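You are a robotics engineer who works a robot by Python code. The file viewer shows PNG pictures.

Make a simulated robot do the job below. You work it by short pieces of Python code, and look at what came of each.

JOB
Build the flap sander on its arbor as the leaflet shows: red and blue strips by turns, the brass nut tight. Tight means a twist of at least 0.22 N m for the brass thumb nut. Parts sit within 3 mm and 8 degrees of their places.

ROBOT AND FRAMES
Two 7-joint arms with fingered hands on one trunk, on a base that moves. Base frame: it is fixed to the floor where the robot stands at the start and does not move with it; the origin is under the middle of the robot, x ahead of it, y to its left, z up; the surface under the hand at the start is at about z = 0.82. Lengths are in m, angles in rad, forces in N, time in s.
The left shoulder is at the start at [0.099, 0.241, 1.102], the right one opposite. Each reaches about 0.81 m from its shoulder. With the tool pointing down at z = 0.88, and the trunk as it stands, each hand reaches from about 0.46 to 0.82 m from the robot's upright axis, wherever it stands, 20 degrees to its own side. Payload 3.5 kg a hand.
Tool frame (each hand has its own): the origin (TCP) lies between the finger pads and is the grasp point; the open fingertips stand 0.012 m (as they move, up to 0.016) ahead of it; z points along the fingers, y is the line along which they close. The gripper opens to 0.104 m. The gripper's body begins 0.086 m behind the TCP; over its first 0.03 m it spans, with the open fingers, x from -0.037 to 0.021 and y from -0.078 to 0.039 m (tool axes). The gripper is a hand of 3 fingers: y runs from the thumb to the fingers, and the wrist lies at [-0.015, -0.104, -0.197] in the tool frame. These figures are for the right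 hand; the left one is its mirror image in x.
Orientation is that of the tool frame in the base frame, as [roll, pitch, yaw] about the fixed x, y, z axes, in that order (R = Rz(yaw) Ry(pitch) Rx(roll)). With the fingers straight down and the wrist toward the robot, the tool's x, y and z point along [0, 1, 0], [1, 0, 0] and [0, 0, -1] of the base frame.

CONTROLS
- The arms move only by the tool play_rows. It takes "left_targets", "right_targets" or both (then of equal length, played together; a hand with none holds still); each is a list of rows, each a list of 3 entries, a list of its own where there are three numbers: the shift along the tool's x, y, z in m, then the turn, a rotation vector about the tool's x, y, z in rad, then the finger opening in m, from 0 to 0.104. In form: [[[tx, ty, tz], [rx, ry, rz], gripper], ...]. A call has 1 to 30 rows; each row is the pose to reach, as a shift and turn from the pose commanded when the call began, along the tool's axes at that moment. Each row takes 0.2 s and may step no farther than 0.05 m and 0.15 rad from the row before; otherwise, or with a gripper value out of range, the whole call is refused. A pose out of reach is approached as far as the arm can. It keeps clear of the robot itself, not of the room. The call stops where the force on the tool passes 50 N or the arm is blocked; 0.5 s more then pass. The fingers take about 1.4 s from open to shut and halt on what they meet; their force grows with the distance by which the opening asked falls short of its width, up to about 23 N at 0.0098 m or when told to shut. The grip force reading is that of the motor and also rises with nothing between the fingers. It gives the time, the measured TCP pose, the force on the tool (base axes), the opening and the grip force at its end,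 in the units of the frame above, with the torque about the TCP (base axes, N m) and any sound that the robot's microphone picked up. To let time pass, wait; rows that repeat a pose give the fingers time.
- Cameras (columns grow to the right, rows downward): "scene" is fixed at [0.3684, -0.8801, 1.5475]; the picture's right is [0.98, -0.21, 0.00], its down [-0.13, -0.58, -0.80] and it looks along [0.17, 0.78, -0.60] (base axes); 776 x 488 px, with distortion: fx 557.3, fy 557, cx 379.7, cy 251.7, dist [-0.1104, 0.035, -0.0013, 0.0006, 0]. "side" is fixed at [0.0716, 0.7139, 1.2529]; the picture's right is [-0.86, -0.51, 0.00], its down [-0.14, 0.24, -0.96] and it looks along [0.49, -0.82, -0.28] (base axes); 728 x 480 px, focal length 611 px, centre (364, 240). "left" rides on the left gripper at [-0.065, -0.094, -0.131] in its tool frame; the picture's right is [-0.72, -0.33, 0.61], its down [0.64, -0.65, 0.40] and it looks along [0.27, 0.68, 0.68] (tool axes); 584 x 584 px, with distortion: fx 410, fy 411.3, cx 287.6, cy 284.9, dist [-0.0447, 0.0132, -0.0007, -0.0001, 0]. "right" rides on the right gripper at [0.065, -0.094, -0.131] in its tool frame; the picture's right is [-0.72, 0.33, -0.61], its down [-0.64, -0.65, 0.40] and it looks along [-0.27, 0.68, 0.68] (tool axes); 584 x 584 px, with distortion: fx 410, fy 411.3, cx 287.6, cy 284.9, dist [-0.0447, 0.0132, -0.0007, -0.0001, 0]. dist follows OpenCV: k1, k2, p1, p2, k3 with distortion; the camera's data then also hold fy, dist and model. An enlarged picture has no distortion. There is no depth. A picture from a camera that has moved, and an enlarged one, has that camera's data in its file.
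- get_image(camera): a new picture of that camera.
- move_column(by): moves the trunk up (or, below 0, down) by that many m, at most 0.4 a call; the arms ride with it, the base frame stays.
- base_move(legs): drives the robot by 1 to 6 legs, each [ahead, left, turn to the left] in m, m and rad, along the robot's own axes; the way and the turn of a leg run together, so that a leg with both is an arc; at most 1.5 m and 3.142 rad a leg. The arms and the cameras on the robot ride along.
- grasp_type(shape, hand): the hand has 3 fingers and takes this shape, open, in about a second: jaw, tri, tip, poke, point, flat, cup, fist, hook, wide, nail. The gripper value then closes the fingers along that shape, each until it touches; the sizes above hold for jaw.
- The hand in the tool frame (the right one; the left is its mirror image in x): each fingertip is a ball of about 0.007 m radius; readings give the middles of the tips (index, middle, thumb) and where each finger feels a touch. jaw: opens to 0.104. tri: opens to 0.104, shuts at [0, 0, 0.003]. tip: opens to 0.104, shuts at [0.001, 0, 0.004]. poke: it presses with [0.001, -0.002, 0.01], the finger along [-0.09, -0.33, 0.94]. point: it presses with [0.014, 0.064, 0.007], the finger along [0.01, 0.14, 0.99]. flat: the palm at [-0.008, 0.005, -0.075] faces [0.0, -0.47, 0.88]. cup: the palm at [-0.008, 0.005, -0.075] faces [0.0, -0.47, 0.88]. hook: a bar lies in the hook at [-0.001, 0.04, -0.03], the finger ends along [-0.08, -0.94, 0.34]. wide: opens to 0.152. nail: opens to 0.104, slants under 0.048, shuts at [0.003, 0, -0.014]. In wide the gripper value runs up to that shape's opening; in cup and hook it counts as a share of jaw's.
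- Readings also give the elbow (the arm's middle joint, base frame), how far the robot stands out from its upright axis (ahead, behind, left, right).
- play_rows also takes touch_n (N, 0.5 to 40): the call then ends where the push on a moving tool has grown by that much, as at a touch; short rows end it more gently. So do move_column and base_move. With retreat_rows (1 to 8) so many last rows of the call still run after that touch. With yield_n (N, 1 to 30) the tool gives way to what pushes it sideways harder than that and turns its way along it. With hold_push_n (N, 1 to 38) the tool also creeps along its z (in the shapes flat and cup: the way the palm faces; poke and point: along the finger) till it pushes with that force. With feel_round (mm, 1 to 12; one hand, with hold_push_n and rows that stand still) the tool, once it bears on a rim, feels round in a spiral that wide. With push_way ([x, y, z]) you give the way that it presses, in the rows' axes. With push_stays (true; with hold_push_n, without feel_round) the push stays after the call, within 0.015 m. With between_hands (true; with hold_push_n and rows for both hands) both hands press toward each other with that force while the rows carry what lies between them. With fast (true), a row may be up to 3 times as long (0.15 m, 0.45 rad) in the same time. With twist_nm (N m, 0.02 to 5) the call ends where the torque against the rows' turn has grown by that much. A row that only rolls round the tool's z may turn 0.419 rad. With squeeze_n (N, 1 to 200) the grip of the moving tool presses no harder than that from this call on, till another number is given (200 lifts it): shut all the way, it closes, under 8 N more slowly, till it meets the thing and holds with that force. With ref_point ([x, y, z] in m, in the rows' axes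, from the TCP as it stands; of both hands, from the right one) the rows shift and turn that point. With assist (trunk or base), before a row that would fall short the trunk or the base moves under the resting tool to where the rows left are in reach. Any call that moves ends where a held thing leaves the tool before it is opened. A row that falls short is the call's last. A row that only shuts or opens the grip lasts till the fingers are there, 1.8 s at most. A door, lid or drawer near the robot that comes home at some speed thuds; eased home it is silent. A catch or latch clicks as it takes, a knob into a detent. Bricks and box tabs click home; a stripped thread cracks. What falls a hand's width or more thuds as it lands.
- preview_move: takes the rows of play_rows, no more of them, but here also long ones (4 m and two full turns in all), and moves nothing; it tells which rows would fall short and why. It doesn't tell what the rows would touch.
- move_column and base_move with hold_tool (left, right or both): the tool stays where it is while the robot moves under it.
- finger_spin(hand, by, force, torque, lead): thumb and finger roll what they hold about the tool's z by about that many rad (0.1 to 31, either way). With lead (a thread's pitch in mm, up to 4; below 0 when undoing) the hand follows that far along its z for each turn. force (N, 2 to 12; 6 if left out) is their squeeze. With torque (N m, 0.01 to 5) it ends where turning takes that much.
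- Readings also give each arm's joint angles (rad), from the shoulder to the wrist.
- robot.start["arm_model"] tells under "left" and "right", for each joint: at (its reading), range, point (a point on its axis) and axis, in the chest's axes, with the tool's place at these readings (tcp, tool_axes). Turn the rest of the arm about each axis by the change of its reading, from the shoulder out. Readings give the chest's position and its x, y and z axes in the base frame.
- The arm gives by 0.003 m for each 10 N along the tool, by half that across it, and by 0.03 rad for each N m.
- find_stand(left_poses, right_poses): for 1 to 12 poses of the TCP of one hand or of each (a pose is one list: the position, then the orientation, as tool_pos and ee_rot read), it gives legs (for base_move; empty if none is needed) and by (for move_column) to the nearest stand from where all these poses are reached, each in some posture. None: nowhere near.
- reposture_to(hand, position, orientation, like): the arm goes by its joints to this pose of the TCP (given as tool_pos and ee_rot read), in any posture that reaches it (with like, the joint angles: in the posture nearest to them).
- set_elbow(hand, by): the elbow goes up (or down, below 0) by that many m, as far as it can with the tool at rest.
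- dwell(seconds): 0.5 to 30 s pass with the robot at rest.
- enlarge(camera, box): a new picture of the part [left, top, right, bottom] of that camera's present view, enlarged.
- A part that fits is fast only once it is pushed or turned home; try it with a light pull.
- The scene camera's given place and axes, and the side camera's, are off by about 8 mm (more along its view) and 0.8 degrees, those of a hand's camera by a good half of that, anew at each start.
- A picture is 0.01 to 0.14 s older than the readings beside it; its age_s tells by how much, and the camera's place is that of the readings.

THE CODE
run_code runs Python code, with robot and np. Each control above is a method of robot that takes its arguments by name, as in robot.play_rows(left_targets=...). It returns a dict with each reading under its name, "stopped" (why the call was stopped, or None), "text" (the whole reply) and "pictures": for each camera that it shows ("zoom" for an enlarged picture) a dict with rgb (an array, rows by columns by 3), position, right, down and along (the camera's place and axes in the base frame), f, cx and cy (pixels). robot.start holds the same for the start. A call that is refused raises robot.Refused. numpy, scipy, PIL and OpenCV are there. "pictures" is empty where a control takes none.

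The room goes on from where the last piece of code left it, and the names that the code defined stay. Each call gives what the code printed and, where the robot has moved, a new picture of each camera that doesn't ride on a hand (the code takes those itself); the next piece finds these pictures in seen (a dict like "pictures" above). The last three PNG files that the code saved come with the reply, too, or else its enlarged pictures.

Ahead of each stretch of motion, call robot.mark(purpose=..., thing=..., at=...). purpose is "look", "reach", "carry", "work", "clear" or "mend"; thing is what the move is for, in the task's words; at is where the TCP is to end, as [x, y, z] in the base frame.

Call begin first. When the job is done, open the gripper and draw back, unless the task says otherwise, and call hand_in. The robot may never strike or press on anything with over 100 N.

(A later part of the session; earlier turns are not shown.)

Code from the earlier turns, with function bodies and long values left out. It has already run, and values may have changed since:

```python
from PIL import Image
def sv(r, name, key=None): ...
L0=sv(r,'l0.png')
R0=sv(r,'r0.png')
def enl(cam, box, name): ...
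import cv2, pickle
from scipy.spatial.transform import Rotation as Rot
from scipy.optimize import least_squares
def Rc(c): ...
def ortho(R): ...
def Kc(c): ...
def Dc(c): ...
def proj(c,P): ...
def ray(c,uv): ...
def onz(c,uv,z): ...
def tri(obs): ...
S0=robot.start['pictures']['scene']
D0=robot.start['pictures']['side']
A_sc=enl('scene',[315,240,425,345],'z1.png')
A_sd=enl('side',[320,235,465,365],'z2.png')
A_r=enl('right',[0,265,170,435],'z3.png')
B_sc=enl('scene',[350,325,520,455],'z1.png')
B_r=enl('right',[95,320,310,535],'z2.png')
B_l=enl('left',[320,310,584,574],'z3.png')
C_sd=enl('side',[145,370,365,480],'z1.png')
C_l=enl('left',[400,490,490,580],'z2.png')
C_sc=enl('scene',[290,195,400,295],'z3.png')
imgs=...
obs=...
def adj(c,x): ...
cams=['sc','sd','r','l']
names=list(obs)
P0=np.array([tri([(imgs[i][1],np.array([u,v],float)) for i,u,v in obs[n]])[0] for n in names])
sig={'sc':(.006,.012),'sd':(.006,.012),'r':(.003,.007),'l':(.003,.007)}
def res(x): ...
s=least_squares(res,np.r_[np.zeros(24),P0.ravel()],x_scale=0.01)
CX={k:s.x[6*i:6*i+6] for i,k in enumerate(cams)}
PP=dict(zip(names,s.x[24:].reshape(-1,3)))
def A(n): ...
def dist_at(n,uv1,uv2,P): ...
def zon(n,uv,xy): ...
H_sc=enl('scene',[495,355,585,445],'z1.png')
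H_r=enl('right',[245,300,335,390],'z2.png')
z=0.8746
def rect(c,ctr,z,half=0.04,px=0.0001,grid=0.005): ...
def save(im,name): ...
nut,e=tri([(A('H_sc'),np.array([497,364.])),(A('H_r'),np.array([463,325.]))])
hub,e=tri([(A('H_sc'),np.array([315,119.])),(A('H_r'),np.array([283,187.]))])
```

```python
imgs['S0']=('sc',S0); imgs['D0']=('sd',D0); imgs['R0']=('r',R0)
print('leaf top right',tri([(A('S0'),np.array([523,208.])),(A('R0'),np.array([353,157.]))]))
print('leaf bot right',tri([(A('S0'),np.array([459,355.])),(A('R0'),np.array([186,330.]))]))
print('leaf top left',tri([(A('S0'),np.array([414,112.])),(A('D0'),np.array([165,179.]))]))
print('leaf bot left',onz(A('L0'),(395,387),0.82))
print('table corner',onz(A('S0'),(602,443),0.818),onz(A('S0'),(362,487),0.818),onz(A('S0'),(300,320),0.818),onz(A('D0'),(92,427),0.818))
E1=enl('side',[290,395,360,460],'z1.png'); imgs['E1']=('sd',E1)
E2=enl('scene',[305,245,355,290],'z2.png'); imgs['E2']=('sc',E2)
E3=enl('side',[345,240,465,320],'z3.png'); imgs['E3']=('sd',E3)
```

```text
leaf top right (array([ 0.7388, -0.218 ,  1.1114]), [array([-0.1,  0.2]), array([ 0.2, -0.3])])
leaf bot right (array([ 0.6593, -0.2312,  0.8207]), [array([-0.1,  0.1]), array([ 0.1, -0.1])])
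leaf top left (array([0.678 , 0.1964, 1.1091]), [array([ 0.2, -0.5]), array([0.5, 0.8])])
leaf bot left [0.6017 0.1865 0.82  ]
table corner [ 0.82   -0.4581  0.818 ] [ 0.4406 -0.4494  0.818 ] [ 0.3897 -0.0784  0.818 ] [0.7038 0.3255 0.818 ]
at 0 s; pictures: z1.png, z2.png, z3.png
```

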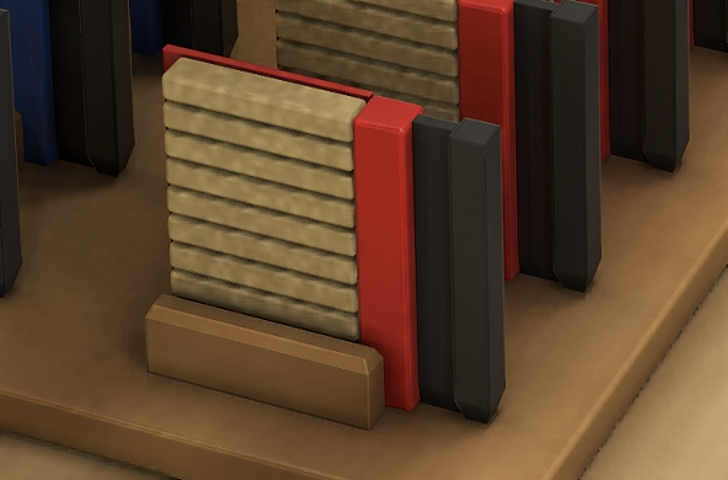

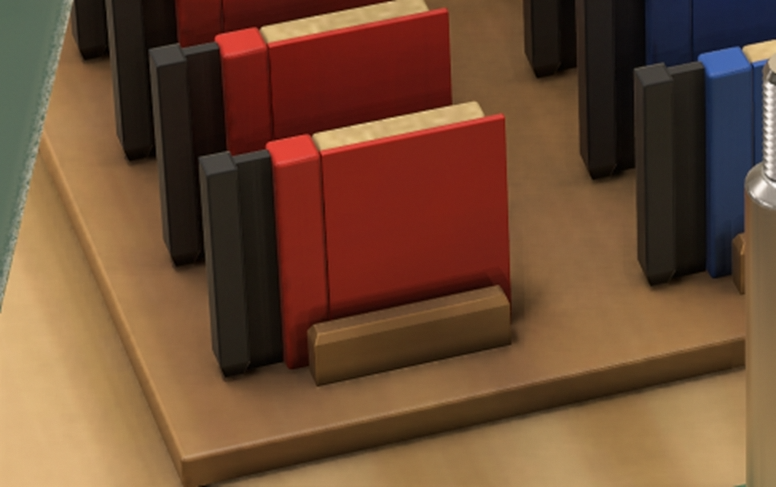

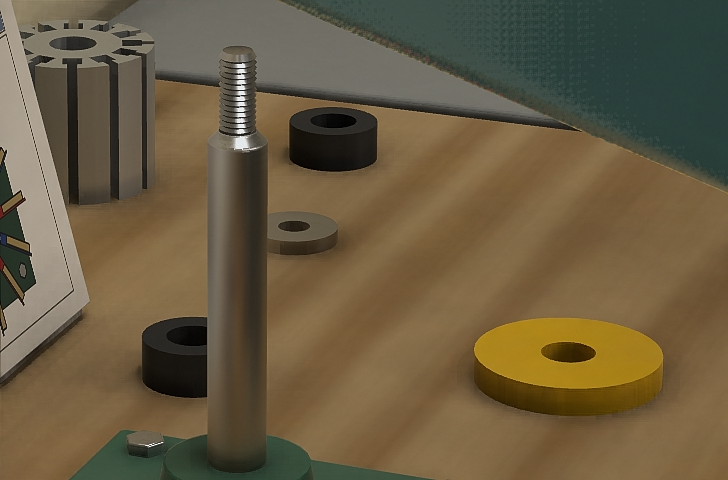

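```python
def hgt(n,top,bot,P):
    a=onz(A(n),top,P[2]); b=zon(n,bot,a); return a[2]-b[2], b[2]
print('sp1',hgt('E3',(180,355),(180,397),PP['sp1']))
print('sp2',hgt('E3',(333,135),(333,171),PP['sp2']))
print('fl1',hgt('E3',(570,388),(568,415),PP['fl1']))
print('wash',hgt('E3',(295,241),(295,254),PP['wash']))
print('hub',hgt('E3',(90,64),(93,203),PP['hub']))
print('nut',hgt('H_sc',(509,417),(503,441),PP['nut']))
print('strip',hgt('E1',(398,130),(408,409),[0,0,0.8746]))
AM=robot.start['arm_model']
def fk(hand,q,chest=None,full=False):
    m=AM[hand]; R=np.eye(3); t=np.zeros(3); pts=[]
    for i in range(7):
        a=np.array(m['axis'][i]); a=a/np.linalg.norm(a); p=np.array(m['point'][i])
        pts.append(R@p+t)
        Ri=Rot.from_rotvec(-0*a+a*(q[i]-m['at'][i])).as_matrix()
        t=R@(p-Ri@p)+t; R=R@Ri
    P=R@np.array(m['tcp'])+t; Rt=R@ortho(np.array(m['tool_axes']).T)
    cp,cR=chest or CH
    P=cp+cR@P; Rt=cR@Rt
    if full: return P,Rt,np.array([cp+cR@p for p in pts])
    return P,Rt
st=robot.start
CH=(np.array(st['chest position']),ortho(np.array(st['chest axes']).T))
for h in('left','right'):
    P,Rt,pts=fk(h,st[h+'_joint angles'],full=True); print(P,st[h+'_tool_pos'],pts[3],st[h+'_elbow']); print(Rt)
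def Rdown(psi,tilt=0,pitch=0):
    p=np.radians(psi); y=np.array([np.cos(p),np.sin(p),0]); z=np.array([0,0,-1.]); x=np.cross(y,z)
    return np.c_[x,y,z]@Rot.from_rotvec([0,np.radians(tilt),0]).as_matrix()@Rot.from_rotvec([np.radians(pitch),0,0]).as_matrix()
def ik(hand,P,R,q0,w=0.003):
    lo,hi=np.array(AM[hand]['range']).T
    q0=np.clip(q0,lo+1e-3,hi-1e-3)
    def f(q):
        p,r=fk(hand,q); return np.r_[(p-P),0.2*Rot.from_matrix(r@R.T).as_rotvec(),w*(q-q0)]
    s=least_squares(f,q0,bounds=(lo,hi)); return s.x,np.linalg.norm(s.fun[:6])
for h,psis in (('left',range(0,-181,-20)),('left',range(0,121,20)),('right',range(0,181,20)),('right',range(0,-121,-20))):
    q=np.array(st[h+'_joint angles'])
    for psi in psis:
        th=np.radians(psi+(90 if h=='left' else -90))
        P=np.array([0.521+0.058*np.cos(th),-0.084+0.058*np.sin(th),0.93])
        q,e=ik(h,P,Rdown(psi),q); print(h,psi,np.round(q,2),round(e,4),fk(h,q,full=True)[2][3])
```

```text
sp1 (np.float64(0.013834311672907385), np.float64(0.8166538755881679))
sp2 (np.float64(0.013687315196674987), np.float64(0.8171218930217372))
fl1 (np.float64(0.00882137298795549), np.float64(0.8166121649079066))
wash (np.float64(0.004685386396621416), np.float64(0.8167883232036612))
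hub (np.float64(0.05157157298006998), np.float64(0.8148101971697663))
nut (np.float64(0.011210533706639936), np.float64(0.8225325539386034))
strip (np.float64(0.04926050496277856), np.float64(0.8253394950372215))
[0.4707 0.1318 1.1764] [0.4709, 0.1304, 1.177] [0.3461 0.3759 1.214 ] [0.3479, 0.3728, 1.2143]
[[-0.0012  1.      0.0005]
 [ 1.      0.0012 -0.0006]
 [-0.0006  0.0004 -1.    ]]
[ 0.4732 -0.2158  1.1538] [0.474, -0.2174, 1.1535] [ 0.3187 -0.4381  1.1696] [0.3206, -0.4369, 1.1687]
[[ 0.0006  1.      0.0016]
 [ 1.     -0.0006 -0.0007]
 [-0.0007  0.0016 -1.    ]]
left 0 [ 1.76  0.18 -1.45  1.8   0.91 -1.69  1.54] 0.0 [0.4013 0.2666 1.0947]
left -20 [ 1.75  0.27 -1.43  1.77  0.96 -1.43  1.15] 0.0 [0.3977 0.2933 1.091 ]
left -40 [ 1.72  0.29 -1.39  1.64  1.11 -1.22  0.68] 0.0001 [0.3961 0.2999 1.0836]
left -60 [ 1.67  0.23 -1.31  1.43  1.34 -1.14  0.13] 0.0001 [0.3982 0.2828 1.073 ]
left -80 [ 1.65  0.1  -1.22  1.14  1.55 -1.22 -0.43] 0.0001 [0.4006 0.2425 1.068 ]
left -100 [ 1.69 -0.12 -1.14  0.72  1.69 -1.4  -0.96] 0.0002 [0.3955 0.1791 1.082 ]
left -120 [ 1.79 -0.38 -1.1   0.2   1.75 -1.58 -1.49] 0.0128 [0.3703 0.1054 1.1145]
left -140 [ 1.83 -0.4  -1.4   0.24  2.05 -1.65 -1.74] 0.0335 [0.3657 0.0967 1.1154]
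left -160 [ 1.86 -0.4  -1.56  0.34  2.18 -1.72 -1.97] 0.0485 [0.3653 0.0963 1.1187]
left -180 [ 1.87 -0.4  -1.57  0.46  2.13 -1.81 -2.19] 0.0574 [0.3651 0.0963 1.122 ]
left 0 [ 1.76  0.18 -1.45  1.8   0.91 -1.69  1.54] 0.0 [0.4013 0.2666 1.0947]
left 20 [ 1.75  0.05 -1.45  1.74  0.93 -1.95  1.88] 0.0 [0.402  0.2265 1.0921]
left 40 [ 1.89 -0.09 -1.58  1.59  1.19 -2.01  2.27] 0.0 [0.396  0.1847 1.1288]
left 60 [ 1.99 -0.25 -1.69  1.36  1.46 -2.01  2.57] 0.0 [0.38   0.1394 1.1548]
left 80 [ 2.05 -0.4  -1.8   1.07  1.72 -2.01  2.77] 0.0021 [0.359  0.097  1.1631]
left 100 [ 2.03 -0.4  -1.78  0.94  1.85 -2.01  3.  ] 0.0262 [0.3604 0.0968 1.1569]
left 120 [ 2.12 -0.4  -2.02  0.79  2.26 -1.88  3.  ] 0.0633 [0.3571 0.0989 1.1745]
right 0 [ 1.57  0.71 -1.22  2.14  0.9  -1.68  1.28] 0.0001 [ 0.3414 -0.4172  1.0565]
right 20 [ 1.55  0.77 -1.18  2.04  1.02 -1.41  0.85] 0.0 [ 0.3298 -0.4317  1.0552]
right 40 [ 1.53  0.75 -1.14  1.87  1.23 -1.25  0.37] 0.0001 [ 0.3327 -0.4272  1.0512]
right 60 [ 1.52  0.66 -1.09  1.66  1.46 -1.25 -0.13] 0.0001 [ 0.3476 -0.405   1.0455]
right 80 [ 1.53  0.52 -1.06  1.42  1.63 -1.36 -0.58] 0.0001 [ 0.3679 -0.3689  1.0445]
right 100 [ 1.57  0.36 -1.05  1.16  1.74 -1.53 -0.98] 0.0001 [ 0.3866 -0.3236  1.0521]
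right 120 [ 1.63  0.19 -1.06  0.9   1.79 -1.73 -1.34] 0.0001 [ 0.3988 -0.273   1.0671]
right 140 [ 1.7   0.02 -1.11  0.65  1.79 -1.91 -1.7 ] 0.0001 [ 0.4014 -0.221   1.085 ]
right 160 [ 1.8  -0.1  -1.4   0.49  1.99 -2.01 -2.06] 0.0003 [ 0.3965 -0.1811  1.108 ]
right 180 [ 1.93 -0.16 -1.87  0.55  2.35 -2.01 -2.37] 0.0005 [ 0.3915 -0.1658  1.1324]
right 0 [ 1.57  0.71 -1.22  2.14  0.9  -1.68  1.28] 0.0001 [ 0.3414 -0.4172  1.0565]
right -20 [ 1.58  0.59 -1.24  2.16  0.86 -1.98  1.66] 0.0 [ 0.3616 -0.3844  1.0527]
right -40 [ 1.86  0.47 -1.55  2.1   1.14 -2.01  2.2 ] 0.0001 [ 0.3803 -0.3525  1.1208]
right -60 [ 2.01  0.32 -1.7   1.96  1.42 -2.01  2.61] 0.0 [ 0.3891 -0.3078  1.1596]
right -80 [ 2.06  0.18 -1.77  1.76  1.66 -2.01  2.91] 0.0 [ 0.3923 -0.2671  1.1746]
right -100 [ 2.34 -0.05 -2.16  1.53  2.14 -1.71  3.  ] 0.0002 [ 0.3635 -0.2006  1.2445]
right -120 [ 2.43 -0.27 -2.47  1.28  2.58 -1.65  3.  ] 0.0001 [ 0.3418 -0.1416  1.254 ]
at 0 s; pictures: none, as the robot has not moved
```

```python
from scipy.interpolate import BSpline
ST=dict(robot.start)
def upd(r):
    global ST,CH
    for k,v in r.items():
        if k not in('pictures',): ST[k]=v
    CH=(np.array(ST['chest position']),ortho(np.array(ST['chest axes']).T))
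    return r
def pose(h): return np.array(ST[h+'_tool_pos'],float),Rot.from_euler('xyz',ST[h+'_ee_rot']).as_matrix()
GR={'left':0.104,'right':0.104}
def dense(h,wps):
    P0,R0_=pose(h); C=[np.r_[P0,0,0,0,GR[h]]]
    for w in wps:
        P,R,g=(list(w)+[None,None])[:3]
        C.append(np.r_[P,Rot.from_matrix(R0_.T@R).as_rotvec() if R is not None else C[-1][3:6], g if g is not None else C[-1][6]])
    C=np.array(C); k=min(2,len(C)-1); n=len(C)
    t=np.r_[[0]*k,np.linspace(0,1,n-k+1),[1]*k]
    return BSpline(t,C,k)(np.linspace(0,1,1500))
def timed(D,v,w,n=None,a0=2.0,a1=3.0):
    d=np.diff(D,axis=0); m=np.maximum(np.linalg.norm(d[:,:3],axis=1)/v,np.linalg.norm(d[:,3:6],axis=1)/w)+1e-9
    s=np.r_[0,np.cumsum(m)]; S=s[-1]
    N=n or max(1,int(np.ceil(S+(a0+a1)/2*min(1,S/2))))
    tt=np.arange(N)+.5; vel=np.minimum(1,np.minimum(tt/max(a0,1e-6),(N-tt)/max(a1,1e-6))); u=np.cumsum(vel)/vel.sum()*S
    return np.array([np.interp(u,s,D[:,j]) for j in range(7)]).T
def torows(h,X):
    P0,R0_=pose(h)
    return [[(R0_.T@(x[:3]-P0)).tolist(),x[3:6].tolist(),float(np.clip(x[6],0,0.104))] for x in X]
def mkrows(h,wps,v=0.04,w=0.13,n=None,a0=2.0,a1=3.0): return torows(h,timed(dense(h,wps),v,w,n,a0,a1))
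def show(h,r=None):
    P,R=pose(h)
    print(h,'t',ST['time_s'],'P',P,'psi %.2f'%np.degrees(np.arctan2(R[1,1],R[0,1])),'z',R[:,2],'F',ST[h+'_wrist_force'],'M',ST[h+'_moment'],'w',ST[h+'_width'],'gf',ST[h+'_gripper_force'],'stop:',ST['stopped'])
def play(h,rows,**kw):
    r=upd(robot.play_rows(**{h+'_targets':rows},**kw)); GR[h]=rows[-1][2]; show(h); return r
def go(h,wps,v=0.04,w=0.13,n=None,a0=2.0,a1=3.0,**kw): return play(h,mkrows(h,wps,v,w,n,a0,a1),**kw)
def prev(h,wps,**k):
    rows=mkrows(h,wps,**k); print(len(rows),'rows'); print(robot.preview_move(**{h+'_targets':rows})['text'])
def V(*a): return np.array(a,float)
Z=V(0,0,1)
print(repr(R0['position'].tolist()), ST['right_tool_pos'])
sp1=PP['sp1']
wps=[(V(0.56,-0.22,1.02),Rdown(50),0.07),(V(sp1[0],sp1[1],0.96),Rdown(80),0.056),(V(sp1[0],sp1[1],0.885),Rdown(80),0.056)]
prev('right',wps)
```

```text
[0.3804, -0.1497, 1.2852] [0.474, -0.2174, 1.1535]
15 rows
every row is in reach
right fingertips at the last pose, as now bent (base frame): [[0.606, -0.143, 0.882], [0.623, -0.145, 0.881], [0.591, -0.259, 0.883]]
at 0 s; pictures: scene, side
```

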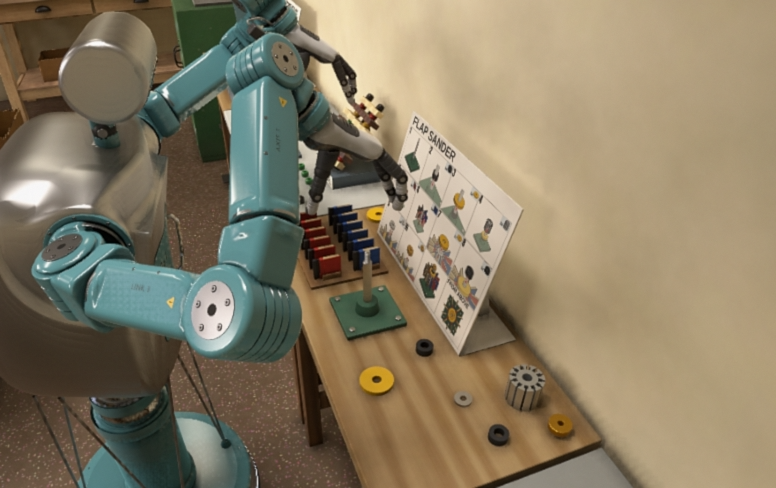

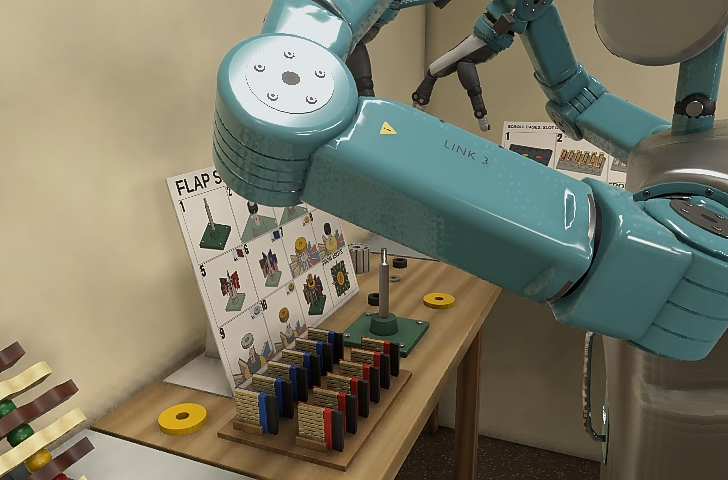

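```python
robot.mark(purpose='reach',thing='first black spacer',at=[sp1[0],sp1[1],0.826])
go('right',wps)
print(ST['text'])
def shot(cam,name,box=None,fn=None):
    r=robot.enlarge(camera=cam,box=[int(b) for b in box]) if box is not None else robot.get_image(camera=cam)
    c=list(r['pictures'].values())[0]; c=dict(c); imgs[name]=({'scene':'sc','side':'sd','left':'l','right':'r'}[cam],c)
    if fn: save(c['rgb'],fn)
    return c
shot('right','R1',fn='z1.png')
```

```text
right t 3.4 P [ 0.602  -0.2009  0.8872] psi 79.88 z [ 0.0017 -0.0019 -1.    ] F [0.6, 0.3, 0.2] M [0.0, 0.04, 0.03] w 0.0565 gf 0.1 stop: None
time_s: 3.4
left_tool_pos: [0.4708, 0.1303, 1.1771]
left_ee_rot: [3.141, -0.001, 1.57]
left_wrist_force: [-0.3, 0.3, 0.0]
left_moment: [0.04, 0.02, -0.03]
left_width: 0.1036
left_gripper_force: 0.1
left_shape: jaw
left_fingertips: [[-0.0056, 0.0581, 0.0027], [0.0115, 0.0592, 0.0035], [-0.0003, -0.0591, 0.002]]
left_joint angles: [2.171, 0.543, -1.031, 1.861, 1.449, -2.012, 1.227]
left_elbow: [0.3479, 0.3728, 1.2143]
right_tool_pos: [0.602, -0.2009, 0.8872]
right_ee_rot: [-3.14, 0.002, 2.965]
right_wrist_force: [0.6, 0.3, 0.2]
right_moment: [0.0, 0.04, 0.03]
right_width: 0.0565
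right_gripper_force: 0.1
right_shape: jaw
right_fingertips: [[0.006, 0.0347, 0.0039], [-0.0113, 0.0352, 0.0043], [0.0002, -0.0361, 0.0027]]
right_joint angles: [1.464, 0.667, -1.03, 1.253, 1.719, -1.389, -0.911]
right_elbow: [0.3439, -0.4065, 1.0307]
right joints allow a turn about the tool's z of: [3.665, -0.873]
trunk travel left (down, up): [-0.2, 0.554]
robot x, y, heading: [0.0034, -0.0002, 0.002]
stands out: [0.654, 0.24, 0.446, 0.482]
chest position: [0.0802, -0.0003, 1.1062]
chest axes: [[0.975, 0.0, -0.2224], [0.0, 1.0, 0.0], [0.2224, 0.0, 0.975]]
at 3 s; pictures: scene, side, z1.png
```

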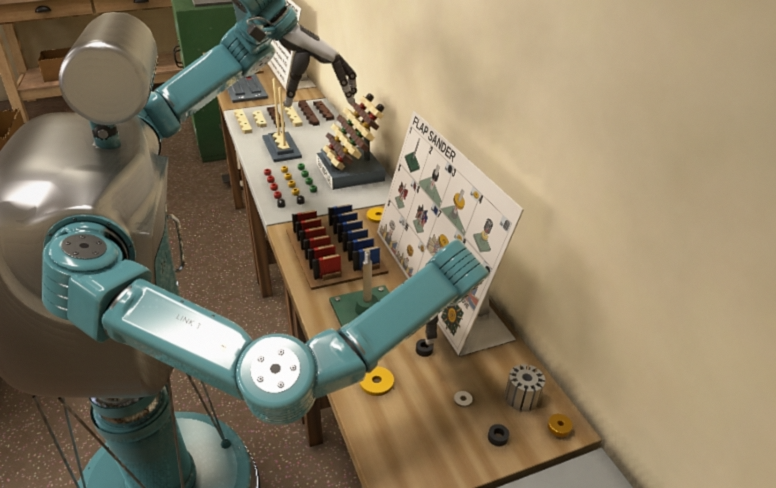

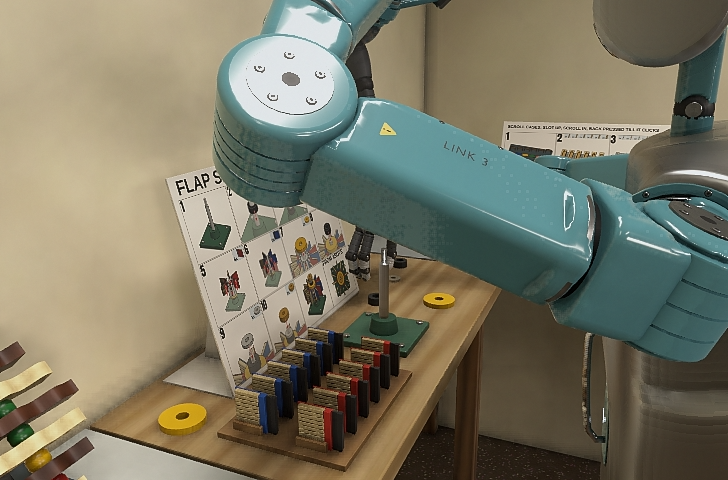

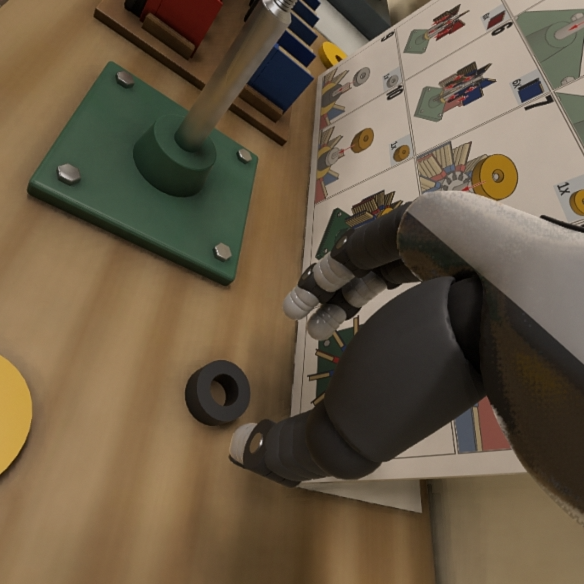

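```python
shot('right','R1a',[30,50,270,290],'z1.png'); shot('right','R1b',[170,280,350,460],'z2.png'); shot('side','D1',[335,225,425,315],'z3.png')
c=imgs['D1'][1]
for p in ST['right_fingertips']:
    P,R=pose('right'); print(proj(A('D1'),P+R@p), proj(imgs['R1b'][1],P+R@p))
```

```text
[[292.9382 266.4259]] [[381.8367  76.1525]]
[[253.3577 256.3593]] [[463.6447 146.8527]]
[[413.2378 206.8931]] [[217.7597 540.9598]]
at 3 s; pictures: z1.png, z2.png, z3.png
```

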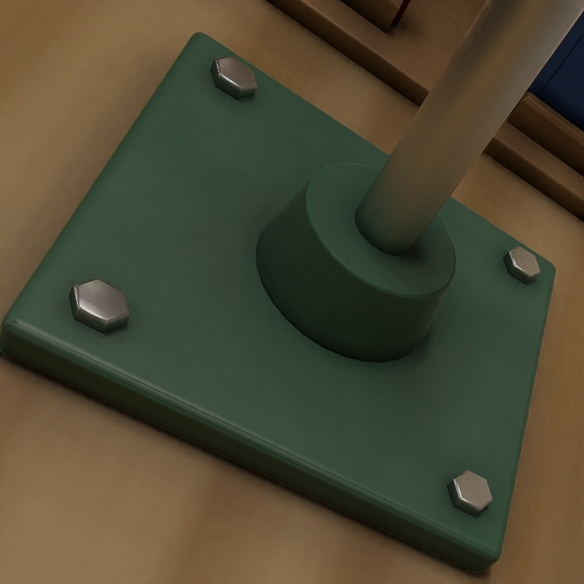

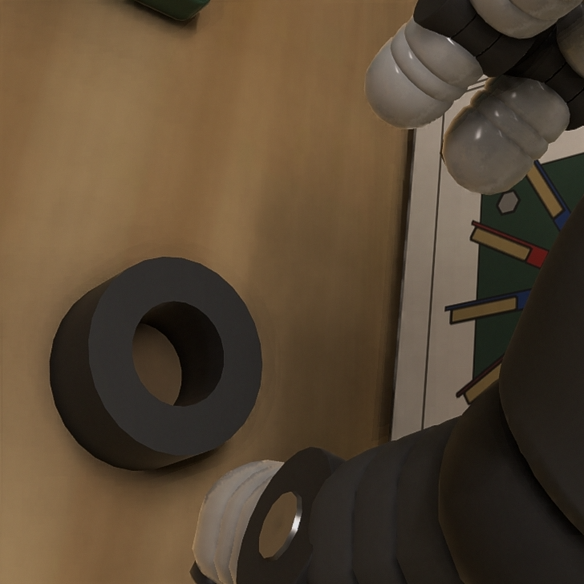

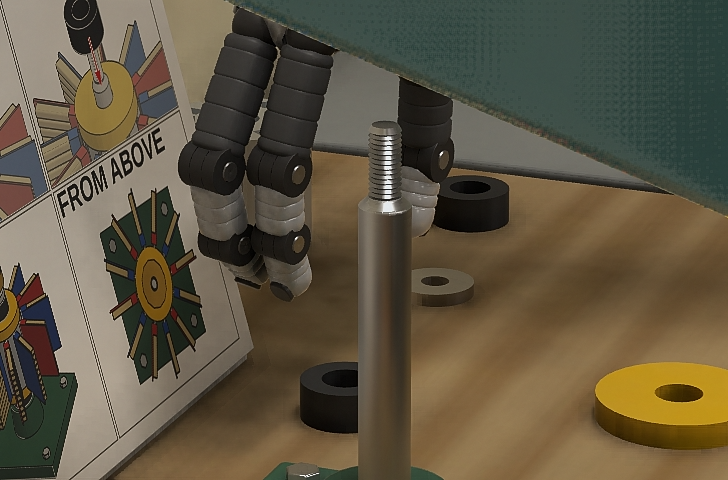

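```python
def adj(c,x):  # x in the camera's own axes
    c2=dict(c); M=ortho(Rc(c))
    c2['position']=np.array(c['position'])+M.T@x[:3]
    c2['right'],c2['down'],c2['along']=Rot.from_rotvec(x[3:6]).as_matrix().T@M
    return c2
def fproj(c,P):
    X=(np.atleast_2d(P)-c['position'])@np.array([c['right'],c['down'],c['along']]).T
    x=X[:,0]/X[:,2]; y=X[:,1]/X[:,2]
    if 'dist' in c:
        k1,k2,p1,p2,k3=c['dist']; r2=x*x+y*y; d=1+k1*r2+k2*r2*r2+k3*r2**3
        x,y=x*d+2*p1*x*y+p2*(r2+2*x*x), y*d+p1*(r2+2*y*y)+2*p2*x*y
    return np.c_[c['f']*x+c['cx'],c.get('fy',c['f'])*y+c['cy']]
proj=fproj
obs['b1']+=[('R1a',472,491)]; obs['b2']+=[('R1a',101,303)]; obs['b3']+=[('R1a',523,263)]
obs['b4']=[('R1a',235,75),('A_sc',237,268)]
obs['sp1']+=[('R1b',178,354)]
obs['tip']+=[('D1',385,126)]
known=[]  # (P, img, u, v, sigma px)
P,R=pose('right'); ft=[P+R@p for p in ST['right_fingertips']]
known+=[(ft[0],'R1b',407,87,8),(ft[1],'R1b',487,150,8),(ft[0],'D1',292,280,5),(ft[2],'D1',415,217,5)]
CX={k:np.zeros(6) for k in cams}
sig={'sc':(.006,.012),'sd':(.006,.012),'r':(.003,.007),'l':(.003,.007)}
def BA(verbose=True):
    global CX,PP
    names=list(obs)
    P0=np.array([PP[n] if n in PP else tri([(A(i),np.array([u,v],float)) for i,u,v in obs[n]])[0] for n in names])
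    used=sorted({o[0] for n in names for o in obs[n]}|{k[1] for k in known})
    def res(x):
        cx={k:x[6*i:6*i+6] for i,k in enumerate(cams)}; P=x[24:].reshape(-1,3); o=[]
        for k in cams: o+=list(cx[k][:3]/sig[k][0])+list(cx[k][3:]/sig[k][1])
        cc={i:adj(imgs[i][1],cx[imgs[i][0]]) for i in used}
        for n,p in zip(names,P):
            for i,u,v in obs[n]:
                c=cc[i]; d=np.linalg.norm(p-c['position']); sg=np.hypot(0.8,0.0002*c['f']/d)
                o+=list((fproj(c,p)[0]-[u,v])/sg)
        for p,i,u,v,sg in known: o+=list((fproj(cc[i],p)[0]-[u,v])/sg)
        return np.array(o)
    s=least_squares(res,np.r_[np.concatenate([CX[k] for k in cams]),P0.ravel()],x_scale=0.01)
    CX={k:s.x[6*i:6*i+6] for i,k in enumerate(cams)}; PP.update(dict(zip(names,s.x[24:].reshape(-1,3))))
    cov=np.linalg.inv(s.jac.T@s.jac); sd=np.sqrt(np.diag(cov))
    if verbose:
        for i,k in enumerate(cams): print(k,CX[k],sd[6*i:6*i+6])
        print('rms',np.sqrt(np.mean(s.fun[24:]**2)),'max',np.abs(s.fun[24:]).max(),'known',s.fun[len(s.fun)-2*len(known):])
        for j,n in enumerate(names): print(n,PP[n],sd[24+3*j:27+3*j])
BA()
```

```text
sc [-0.0062 -0.0058  0.0011  0.015   0.0078 -0.012 ] [0.0033 0.0031 0.0031 0.0029 0.0033 0.0032]
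sd [-0.0002 -0.0025  0.0007 -0.0004 -0.0114  0.0064] [0.0033 0.003  0.0032 0.0029 0.0031 0.003 ]
r [-0.0031 -0.0007 -0.0064  0.006   0.0001  0.0051] [0.0009 0.0009 0.0011 0.0025 0.0027 0.0031]
l [-0.0005  0.0012  0.0026 -0.0007 -0.0001 -0.0031] [0.0021 0.0019 0.0017 0.0042 0.0039 0.0036]
rms 0.3884417165991836 max 1.2308739065022791 known [-0.5285 -0.0032 -0.6368  0.6322  1.0267 -1.2309  0.4263 -0.6403]
tip [ 0.5201 -0.0801  0.9709] [0.0006 0.0005 0.0009]
b1 [ 0.5724 -0.1192  0.8361] [0.0005 0.0006 0.0009]
b2 [ 0.4817 -0.1325  0.8359] [0.0006 0.0007 0.0009]
b3 [ 0.5594 -0.028   0.8362] [0.0007 0.0008 0.0009]
fl1 [ 0.5021 -0.2554  0.8291] [0.0007 0.0007 0.0011]
sp1 [ 0.6019 -0.1978  0.8349] [0.0006 0.0007 0.0012]
sp2 [ 0.6631 -0.4041  0.8355] [0.001  0.001  0.0014]
wash [ 0.6341 -0.3212  0.826 ] [0.0008 0.0008 0.0012]
hub [ 0.7328 -0.3378  0.8714] [0.0009 0.001  0.0013]
fl2 [0.6162 0.2608 0.83  ] [0.0015 0.0014 0.0014]
rk_pp [0.5883 0.0355 0.8281] [0.0009 0.001  0.0012]
r6 [0.4623 0.223  0.878 ] [0.0013 0.0013 0.0013]
b6 [0.5465 0.236  0.8785] [0.0014 0.0013 0.0013]
bl1 [0.5736 0.0529 0.8781] [0.0009 0.0009 0.001 ]
r1 [0.4889 0.0406 0.8773] [0.0009 0.0009 0.001 ]
b4 [ 0.4683 -0.0396  0.8346] [0.0008 0.0018 0.0016]
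at 3 s; pictures: none, as the robot has not moved
```

```python
def campose_tool(h,c):
    M=ortho(Rc(c)); R=M.T@MOUNT[h][1].T; return np.array(c['position'])-R@MOUNT[h][0],R
MOUNT={}
for h,c in (('right',R0),('left',L0)):
    P=np.array(robot.start[h+'_tool_pos']); R=Rot.from_euler('xyz',robot.start[h+'_ee_rot']).as_matrix()
    MOUNT[h]=(R.T@(np.array(c['position'])-P),R.T@ortho(Rc(c)).T); print(MOUNT[h])
print(campose_tool('right',imgs['R1b'][1])[0],pose('right')[0])
R=Rdown(80); T=V(*PP['sp1'][:2],0.8345)+0.0025*R[:,0]
go('right',[(T+0.025*Z,R,0.05),(T,R,0.046)],v=0.02,touch_n=6)
```

```text
(array([ 0.0677, -0.0935, -0.1318]), array([[-0.7198, -0.6407, -0.2671],
       [ 0.3279, -0.653 ,  0.6827],
       [-0.6118,  0.4038,  0.6801]]))
(array([-0.0651, -0.0941, -0.1319]), array([[-0.7196,  0.6404,  0.2685],
       [-0.3259, -0.6529,  0.6838],
       [ 0.6132,  0.4045,  0.6785]]))
[ 0.6066 -0.1999  0.8867] [ 0.602  -0.2009  0.8872]
right t 6.0 P [ 0.5996 -0.1984  0.8324] psi 79.77 z [ 0.0019 -0.0009 -1.    ] F [0.3, -0.1, 1.1] M [0.03, 0.03, -0.01] w 0.046 gf 0.0 stop: None
at 6 s; pictures: scene, side
```

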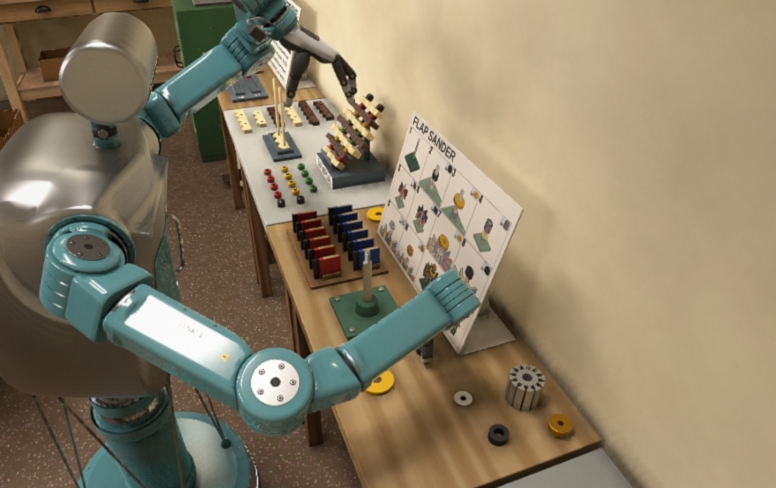

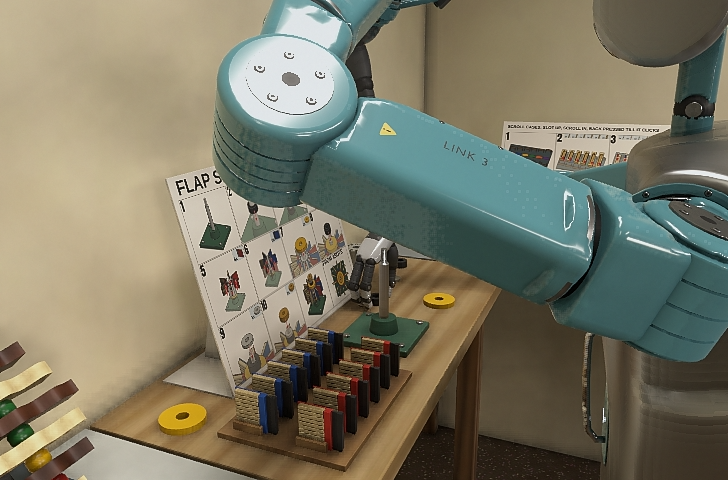

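```python
r=robot.get_image(camera='right'); print(r.keys()); print(r['text'])
c=shot('right','R2',fn='z1.png'); shot('right','R2b',[190,270,370,450],'z2.png')
P,R=pose('right'); print(R.T@(c['position']-P), R.T@ortho(Rc(c)).T)
print(fk('right',ST['right_joint angles'])[0],P, ST['right_fingertips'])
print(ST['text'])
```

```text
dict_keys(['stopped', 'text', 'taken', 'pictures'])
taken
[ 0.0645 -0.0918 -0.1314] [[-0.719  -0.6419 -0.2665]
 [ 0.3275 -0.6511  0.6848]
 [-0.6131  0.405   0.6783]]
[ 0.5994 -0.1979  0.8331] [ 0.5996 -0.1984  0.8324] [[0.0058, 0.0305, 0.0044], [-0.0111, 0.0305, 0.0035], [0.0004, -0.0302, 0.0027]]
time_s: 6.0
left_tool_pos: [0.4708, 0.1304, 1.177]
left_ee_rot: [3.141, -0.001, 1.57]
left_wrist_force: [0.3, -0.7, -0.3]
left_moment: [0.03, -0.02, 0.03]
left_width: 0.1036
left_gripper_force: 0.0
left_shape: jaw
left_fingertips: [[-0.0056, 0.0581, 0.0027], [0.0115, 0.0592, 0.0035], [-0.0003, -0.0591, 0.002]]
left_joint angles: [2.171, 0.543, -1.031, 1.861, 1.449, -2.012, 1.227]
left_elbow: [0.3479, 0.3728, 1.2143]
right_tool_pos: [0.5996, -0.1984, 0.8324]
right_ee_rot: [-3.141, 0.002, 2.963]
right_wrist_force: [0.3, -0.1, 1.1]
right_moment: [0.03, 0.03, -0.01]
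right_width: 0.046
right_gripper_force: 0.0
right_shape: jaw
right_fingertips: [[0.0058, 0.0305, 0.0044], [-0.0111, 0.0305, 0.0035], [0.0004, -0.0302, 0.0027]]
right_touch: [[0.01, 0.0324, 0.0109], -, -]
right_joint angles: [1.36, 0.656, -1.035, 1.244, 1.682, -1.306, -0.965]
right_elbow: [0.3391, -0.4047, 1.0085]
right joints allow a turn about the tool's z of: [3.665, -0.873]
trunk travel left (down, up): [-0.2, 0.554]
robot x, y, heading: [0.0034, -0.0002, 0.002]
stands out: [0.65, 0.24, 0.446, 0.48]
chest position: [0.0802, -0.0003, 1.1062]
chest axes: [[0.975, 0.0, -0.2224], [0.0, 1.0, 0.0], [0.2224, 0.0, 0.975]]
at 6 s; pictures: z1.png, z2.png
```

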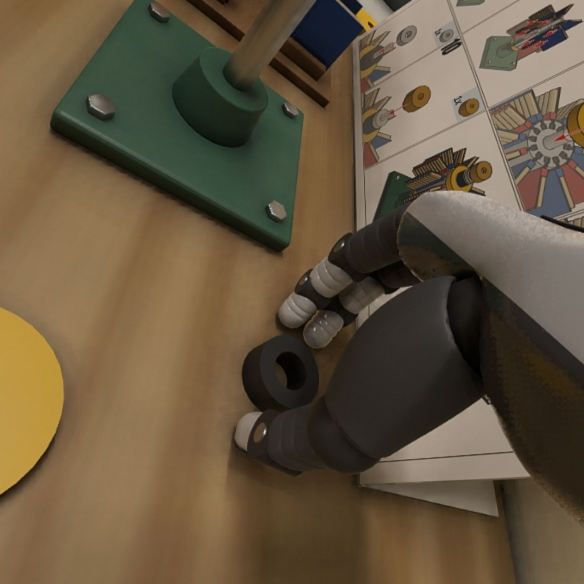

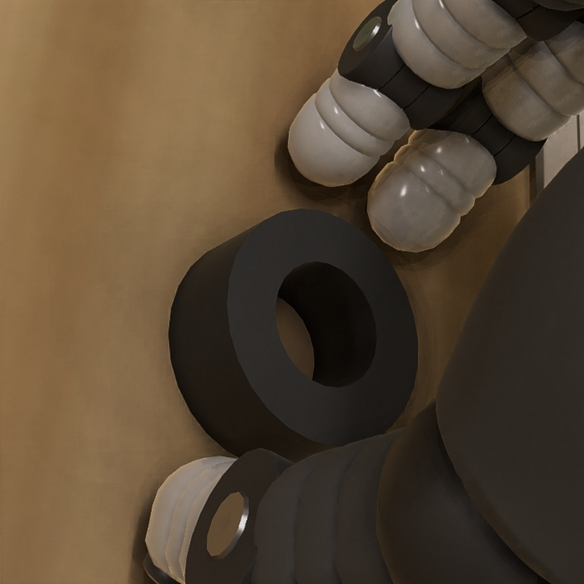

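```python
shot('right','R2a',[60,0,310,250],'z1.png')
P,R=pose('right')
p=onz(A('R2b'),(326,323),0.8353); print(p,R.T@(p-P))
for n in('b1','b2','b3','b4'): print(n,proj(A('R2a'),PP[n]))
```

```text
[ 0.6001 -0.1989  0.8353] [-0.0006 -0.0004 -0.0029]
b1 [[513.1158 493.7994]]
b2 [[110.7441 249.4796]]
b3 [[543.1921 262.3259]]
b4 [[240.8762  32.1579]]
at 6 s; pictures: z1.png
```

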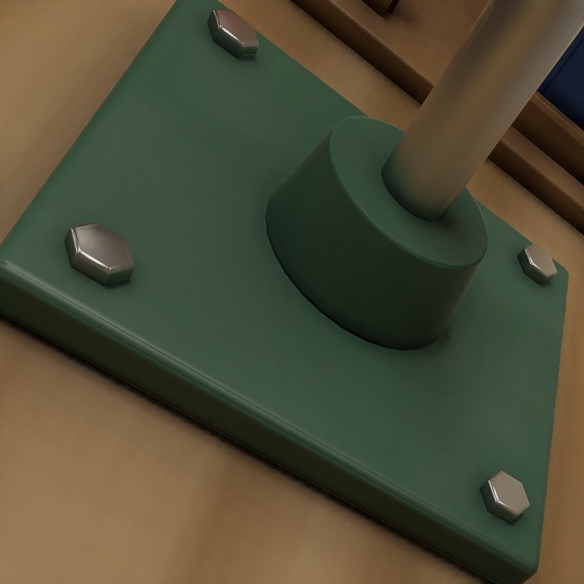

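```python
obs['b1']+=[('R2a',507,493)]; obs['b2']+=[('R2a',101,249)]; obs['b3']+=[('R2a',540,262)]; obs['b4']+=[('R2a',235,30)]; obs['sp1']+=[('R2b',326,323)]
TP={}
def tp(p,e): return (np.array(p),Rot.from_euler('xyz',e).as_matrix())
for n,(k,c) in imgs.items():
    if k=='l': TP[n]=tp(robot.start['left_tool_pos'],robot.start['left_ee_rot'])
    if k=='r':
        TP[n]=tp([0.602,-0.2009,0.8872],[-3.14,0.002,2.965]) if n.startswith('R1') else pose('right') if n.startswith('R2') else tp(robot.start['right_tool_pos'],robot.start['right_ee_rot'])
print('--- given camera poses'); keep=(dict(CX),dict(PP)); BA()
given={n:dict(c) for n,(k,c) in imgs.items()}
MR=ortho(np.array([[-0.7194,-0.6413,-0.2668],[0.3277,-0.652,0.6838],[-0.6125,0.4044,0.6792]]))
MOUNT={'right':(V(0.065,-0.094,-0.131),MR),'left':(V(-0.065,-0.094,-0.131),MOUNT['left'][1])}
def fromtool(c,h,PR):
    c=dict(c); P,R=PR; c['position']=P+R@MOUNT[h][0]; c['right'],c['down'],c['along']=(R@MOUNT[h][1]).T; return c
for n in TP:
    k,c=imgs[n]; imgs[n]=(k,fromtool(c,'right' if k=='r' else 'left',TP[n]))
print('--- from tool readings'); BA()
```

```text
--- given camera poses
sc [-0.0043 -0.0044  0.0005  0.0169  0.0067 -0.0063] [0.0033 0.003  0.0027 0.0028 0.0032 0.003 ]
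sd [-0.0024 -0.0094 -0.0021 -0.0083 -0.0108  0.0049] [0.0033 0.0027 0.0028 0.0025 0.0031 0.0029]
r [-0.0002 -0.0011 -0.005   0.0055 -0.0094  0.0104] [0.0008 0.0008 0.0009 0.0024 0.0021 0.0027]
l [-0.0013  0.0009  0.0031 -0.001  -0.0015  0.0007] [0.0021 0.0019 0.0016 0.0041 0.0038 0.0035]
rms 0.688485601419064 max 2.5569436522097613 known [-1.3469  0.298  -1.276   0.9358  1.9066 -2.3337  1.1933 -1.8615]
tip [ 0.5212 -0.0789  0.9705] [0.0005 0.0004 0.0009]
b1 [ 0.573  -0.1171  0.8347] [0.0005 0.0005 0.0009]
b2 [ 0.4817 -0.1303  0.8351] [0.0005 0.0005 0.0009]
b3 [ 0.5601 -0.0261  0.8353] [0.0006 0.0006 0.0009]
fl1 [ 0.5022 -0.2534  0.8275] [0.0006 0.0006 0.001 ]
sp1 [ 0.603  -0.1959  0.8326] [0.0005 0.0006 0.001 ]
sp2 [ 0.6635 -0.4025  0.832 ] [0.001  0.0009 0.0012]
wash [ 0.6344 -0.3194  0.8232] [0.0008 0.0007 0.0011]
hub [ 0.7336 -0.3364  0.8681] [0.0009 0.0009 0.0011]
fl2 [0.6177 0.2631 0.83  ] [0.0014 0.0012 0.0013]
rk_pp [0.5892 0.0374 0.8275] [0.0008 0.0009 0.0011]
r6 [0.4633 0.2249 0.8789] [0.0013 0.0011 0.0012]
b6 [0.5479 0.2379 0.879 ] [0.0013 0.0011 0.0012]
bl1 [0.5746 0.0547 0.8777] [0.0008 0.0007 0.001 ]
r1 [0.4896 0.0425 0.8773] [0.0008 0.0007 0.001 ]
b4 [ 0.4685 -0.0383  0.835 ] [0.0006 0.0013 0.0012]
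--- from tool readings
sc [-0.0043 -0.0074 -0.0042  0.0125  0.0044 -0.009 ] [0.0033 0.003  0.0027 0.0028 0.0032 0.003 ]
sd [ 0.0025 -0.0056 -0.0024 -0.0032 -0.0118  0.0009] [0.0033 0.0027 0.0028 0.0025 0.0031 0.0029]
r [-0.0012 -0.0024 -0.0084  0.0015 -0.0059  0.0028] [0.0008 0.0009 0.0009 0.0024 0.0021 0.0027]
l [-0.0003  0.0008 -0.0003 -0.0032  0.0019 -0.0037] [0.0021 0.0019 0.0016 0.0041 0.0038 0.0035]
rms 0.5895590499135571 max 1.704240206628032 known [ 0.4322  0.2036  0.1243  0.6895 -0.5144 -1.2869 -1.043  -0.6081]
tip [ 0.5182 -0.0818  0.9713] [0.0005 0.0004 0.0009]
b1 [ 0.57   -0.1208  0.8359] [0.0005 0.0005 0.0009]
b2 [ 0.4787 -0.1345  0.8361] [0.0005 0.0005 0.0009]
b3 [ 0.557  -0.0295  0.8358] [0.0006 0.0006 0.0009]
fl1 [ 0.4997 -0.2577  0.8293] [0.0006 0.0006 0.001 ]
sp1 [ 0.6002 -0.1997  0.8346] [0.0005 0.0006 0.001 ]
sp2 [ 0.6614 -0.4065  0.8348] [0.001  0.0009 0.0012]
wash [ 0.6321 -0.3234  0.8254] [0.0008 0.0007 0.0011]
hub [ 0.7315 -0.3398  0.8704] [0.0009 0.0009 0.0011]
fl2 [0.6135 0.2602 0.829 ] [0.0014 0.0012 0.0013]
rk_pp [0.5858 0.0342 0.8275] [0.0008 0.0009 0.0011]
r6 [0.4594 0.2219 0.878 ] [0.0013 0.0011 0.0012]
b6 [0.5439 0.2352 0.8781] [0.0013 0.0011 0.0012]
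bl1 [0.5712 0.0517 0.8778] [0.0008 0.0007 0.001 ]
r1 [0.4862 0.0393 0.8775] [0.0008 0.0007 0.001 ]
b4 [ 0.4651 -0.041   0.8344] [0.0006 0.0013 0.0012]
at 6 s; pictures: none, as the robot has not moved
```

```python
P,R=pose('right')
r=play('right',[[[0.0005,0,-0.0015],[0,0,0],0.038],[[0.0005,0,-0.0015],[0,0,0],0.0]],squeeze_n=10)
print(ST['right_fingertips'],ST.get('right_touch'))
shot('right','R3b',[190,270,370,450],'z2.png')
```

```text
right t 7.2 P [ 0.5976 -0.1963  0.8328] psi 79.77 z [ 0.0017 -0.0019 -1.    ] F [0.3, 0.5, 0.4] M [-0.02, -0.02, 0.01] w 0.0314 gf 0.0 stop: None
[[0.005, 0.0234, 0.0046], [-0.0107, 0.0185, 0.0041], [-0.0002, -0.0261, 0.0027]] [None, [-0.0093, 0.0117, 0.0037], [-0.0019, -0.0176, 0.0028]]
at 7 s; pictures: scene, side, z2.png
```

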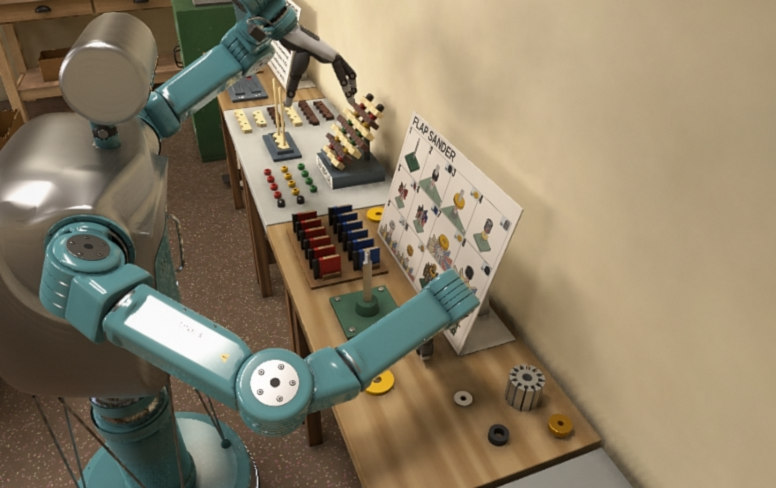

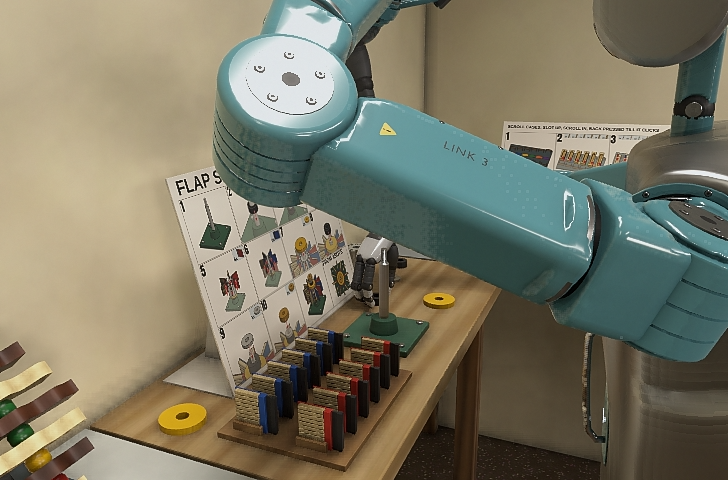

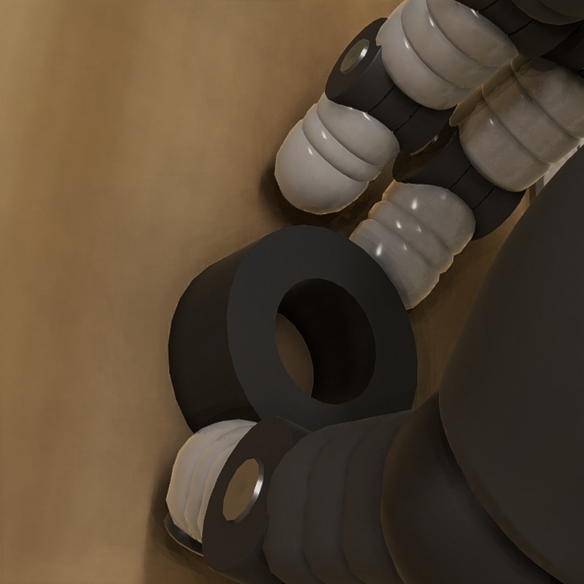

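```python
print(ST['text'][:300])
robot.mark(purpose='carry',thing='first black spacer',at=[0.52,-0.081,0.90])
r=play('right',[[[0,0,0],[0,0,0],0.0],[[0,0,0],[0,0,0],0.0],[[0,0,-0.004],[0,0,0],0.0],[[0,0,-0.012],[0,0,0],0.0]])
print(ST['right_fingertips'],ST.get('right_touch'))
shot('right','R3b',[190,270,370,450],'z2.png')
```

```text
time_s: 7.2
left_tool_pos: [0.4709, 0.1304, 1.177]
left_ee_rot: [3.141, -0.001, 1.57]
left_wrist_force: [-0.4, -0.3, -0.7]
left_moment: [0.0, 0.02, 0.01]
left_width: 0.1036
left_gripper_force: 0.0
left_shape: jaw
left_fingertips: [[-0.0056, 0.0581, 0.0027], [0.0115, 0.0592, 0.0035], [-0.0003, -0.059
right t 8.4 P [ 0.5978 -0.1956  0.8451] psi 79.77 z [ 0.0017 -0.0019 -1.    ] F [0.6, -1.1, 0.3] M [0.04, 0.04, 0.01] w 0.0272 gf 9.6 stop: None
[[0.0063, 0.0181, 0.0024], [-0.0112, 0.0165, 0.0043], [0.0006, -0.0221, 0.0022]] [[0.005, 0.0122, 0.0029], [-0.0102, 0.0124, 0.004], [-0.001, -0.0168, 0.0032]]
at 8 s; pictures: scene, side, z2.png
```

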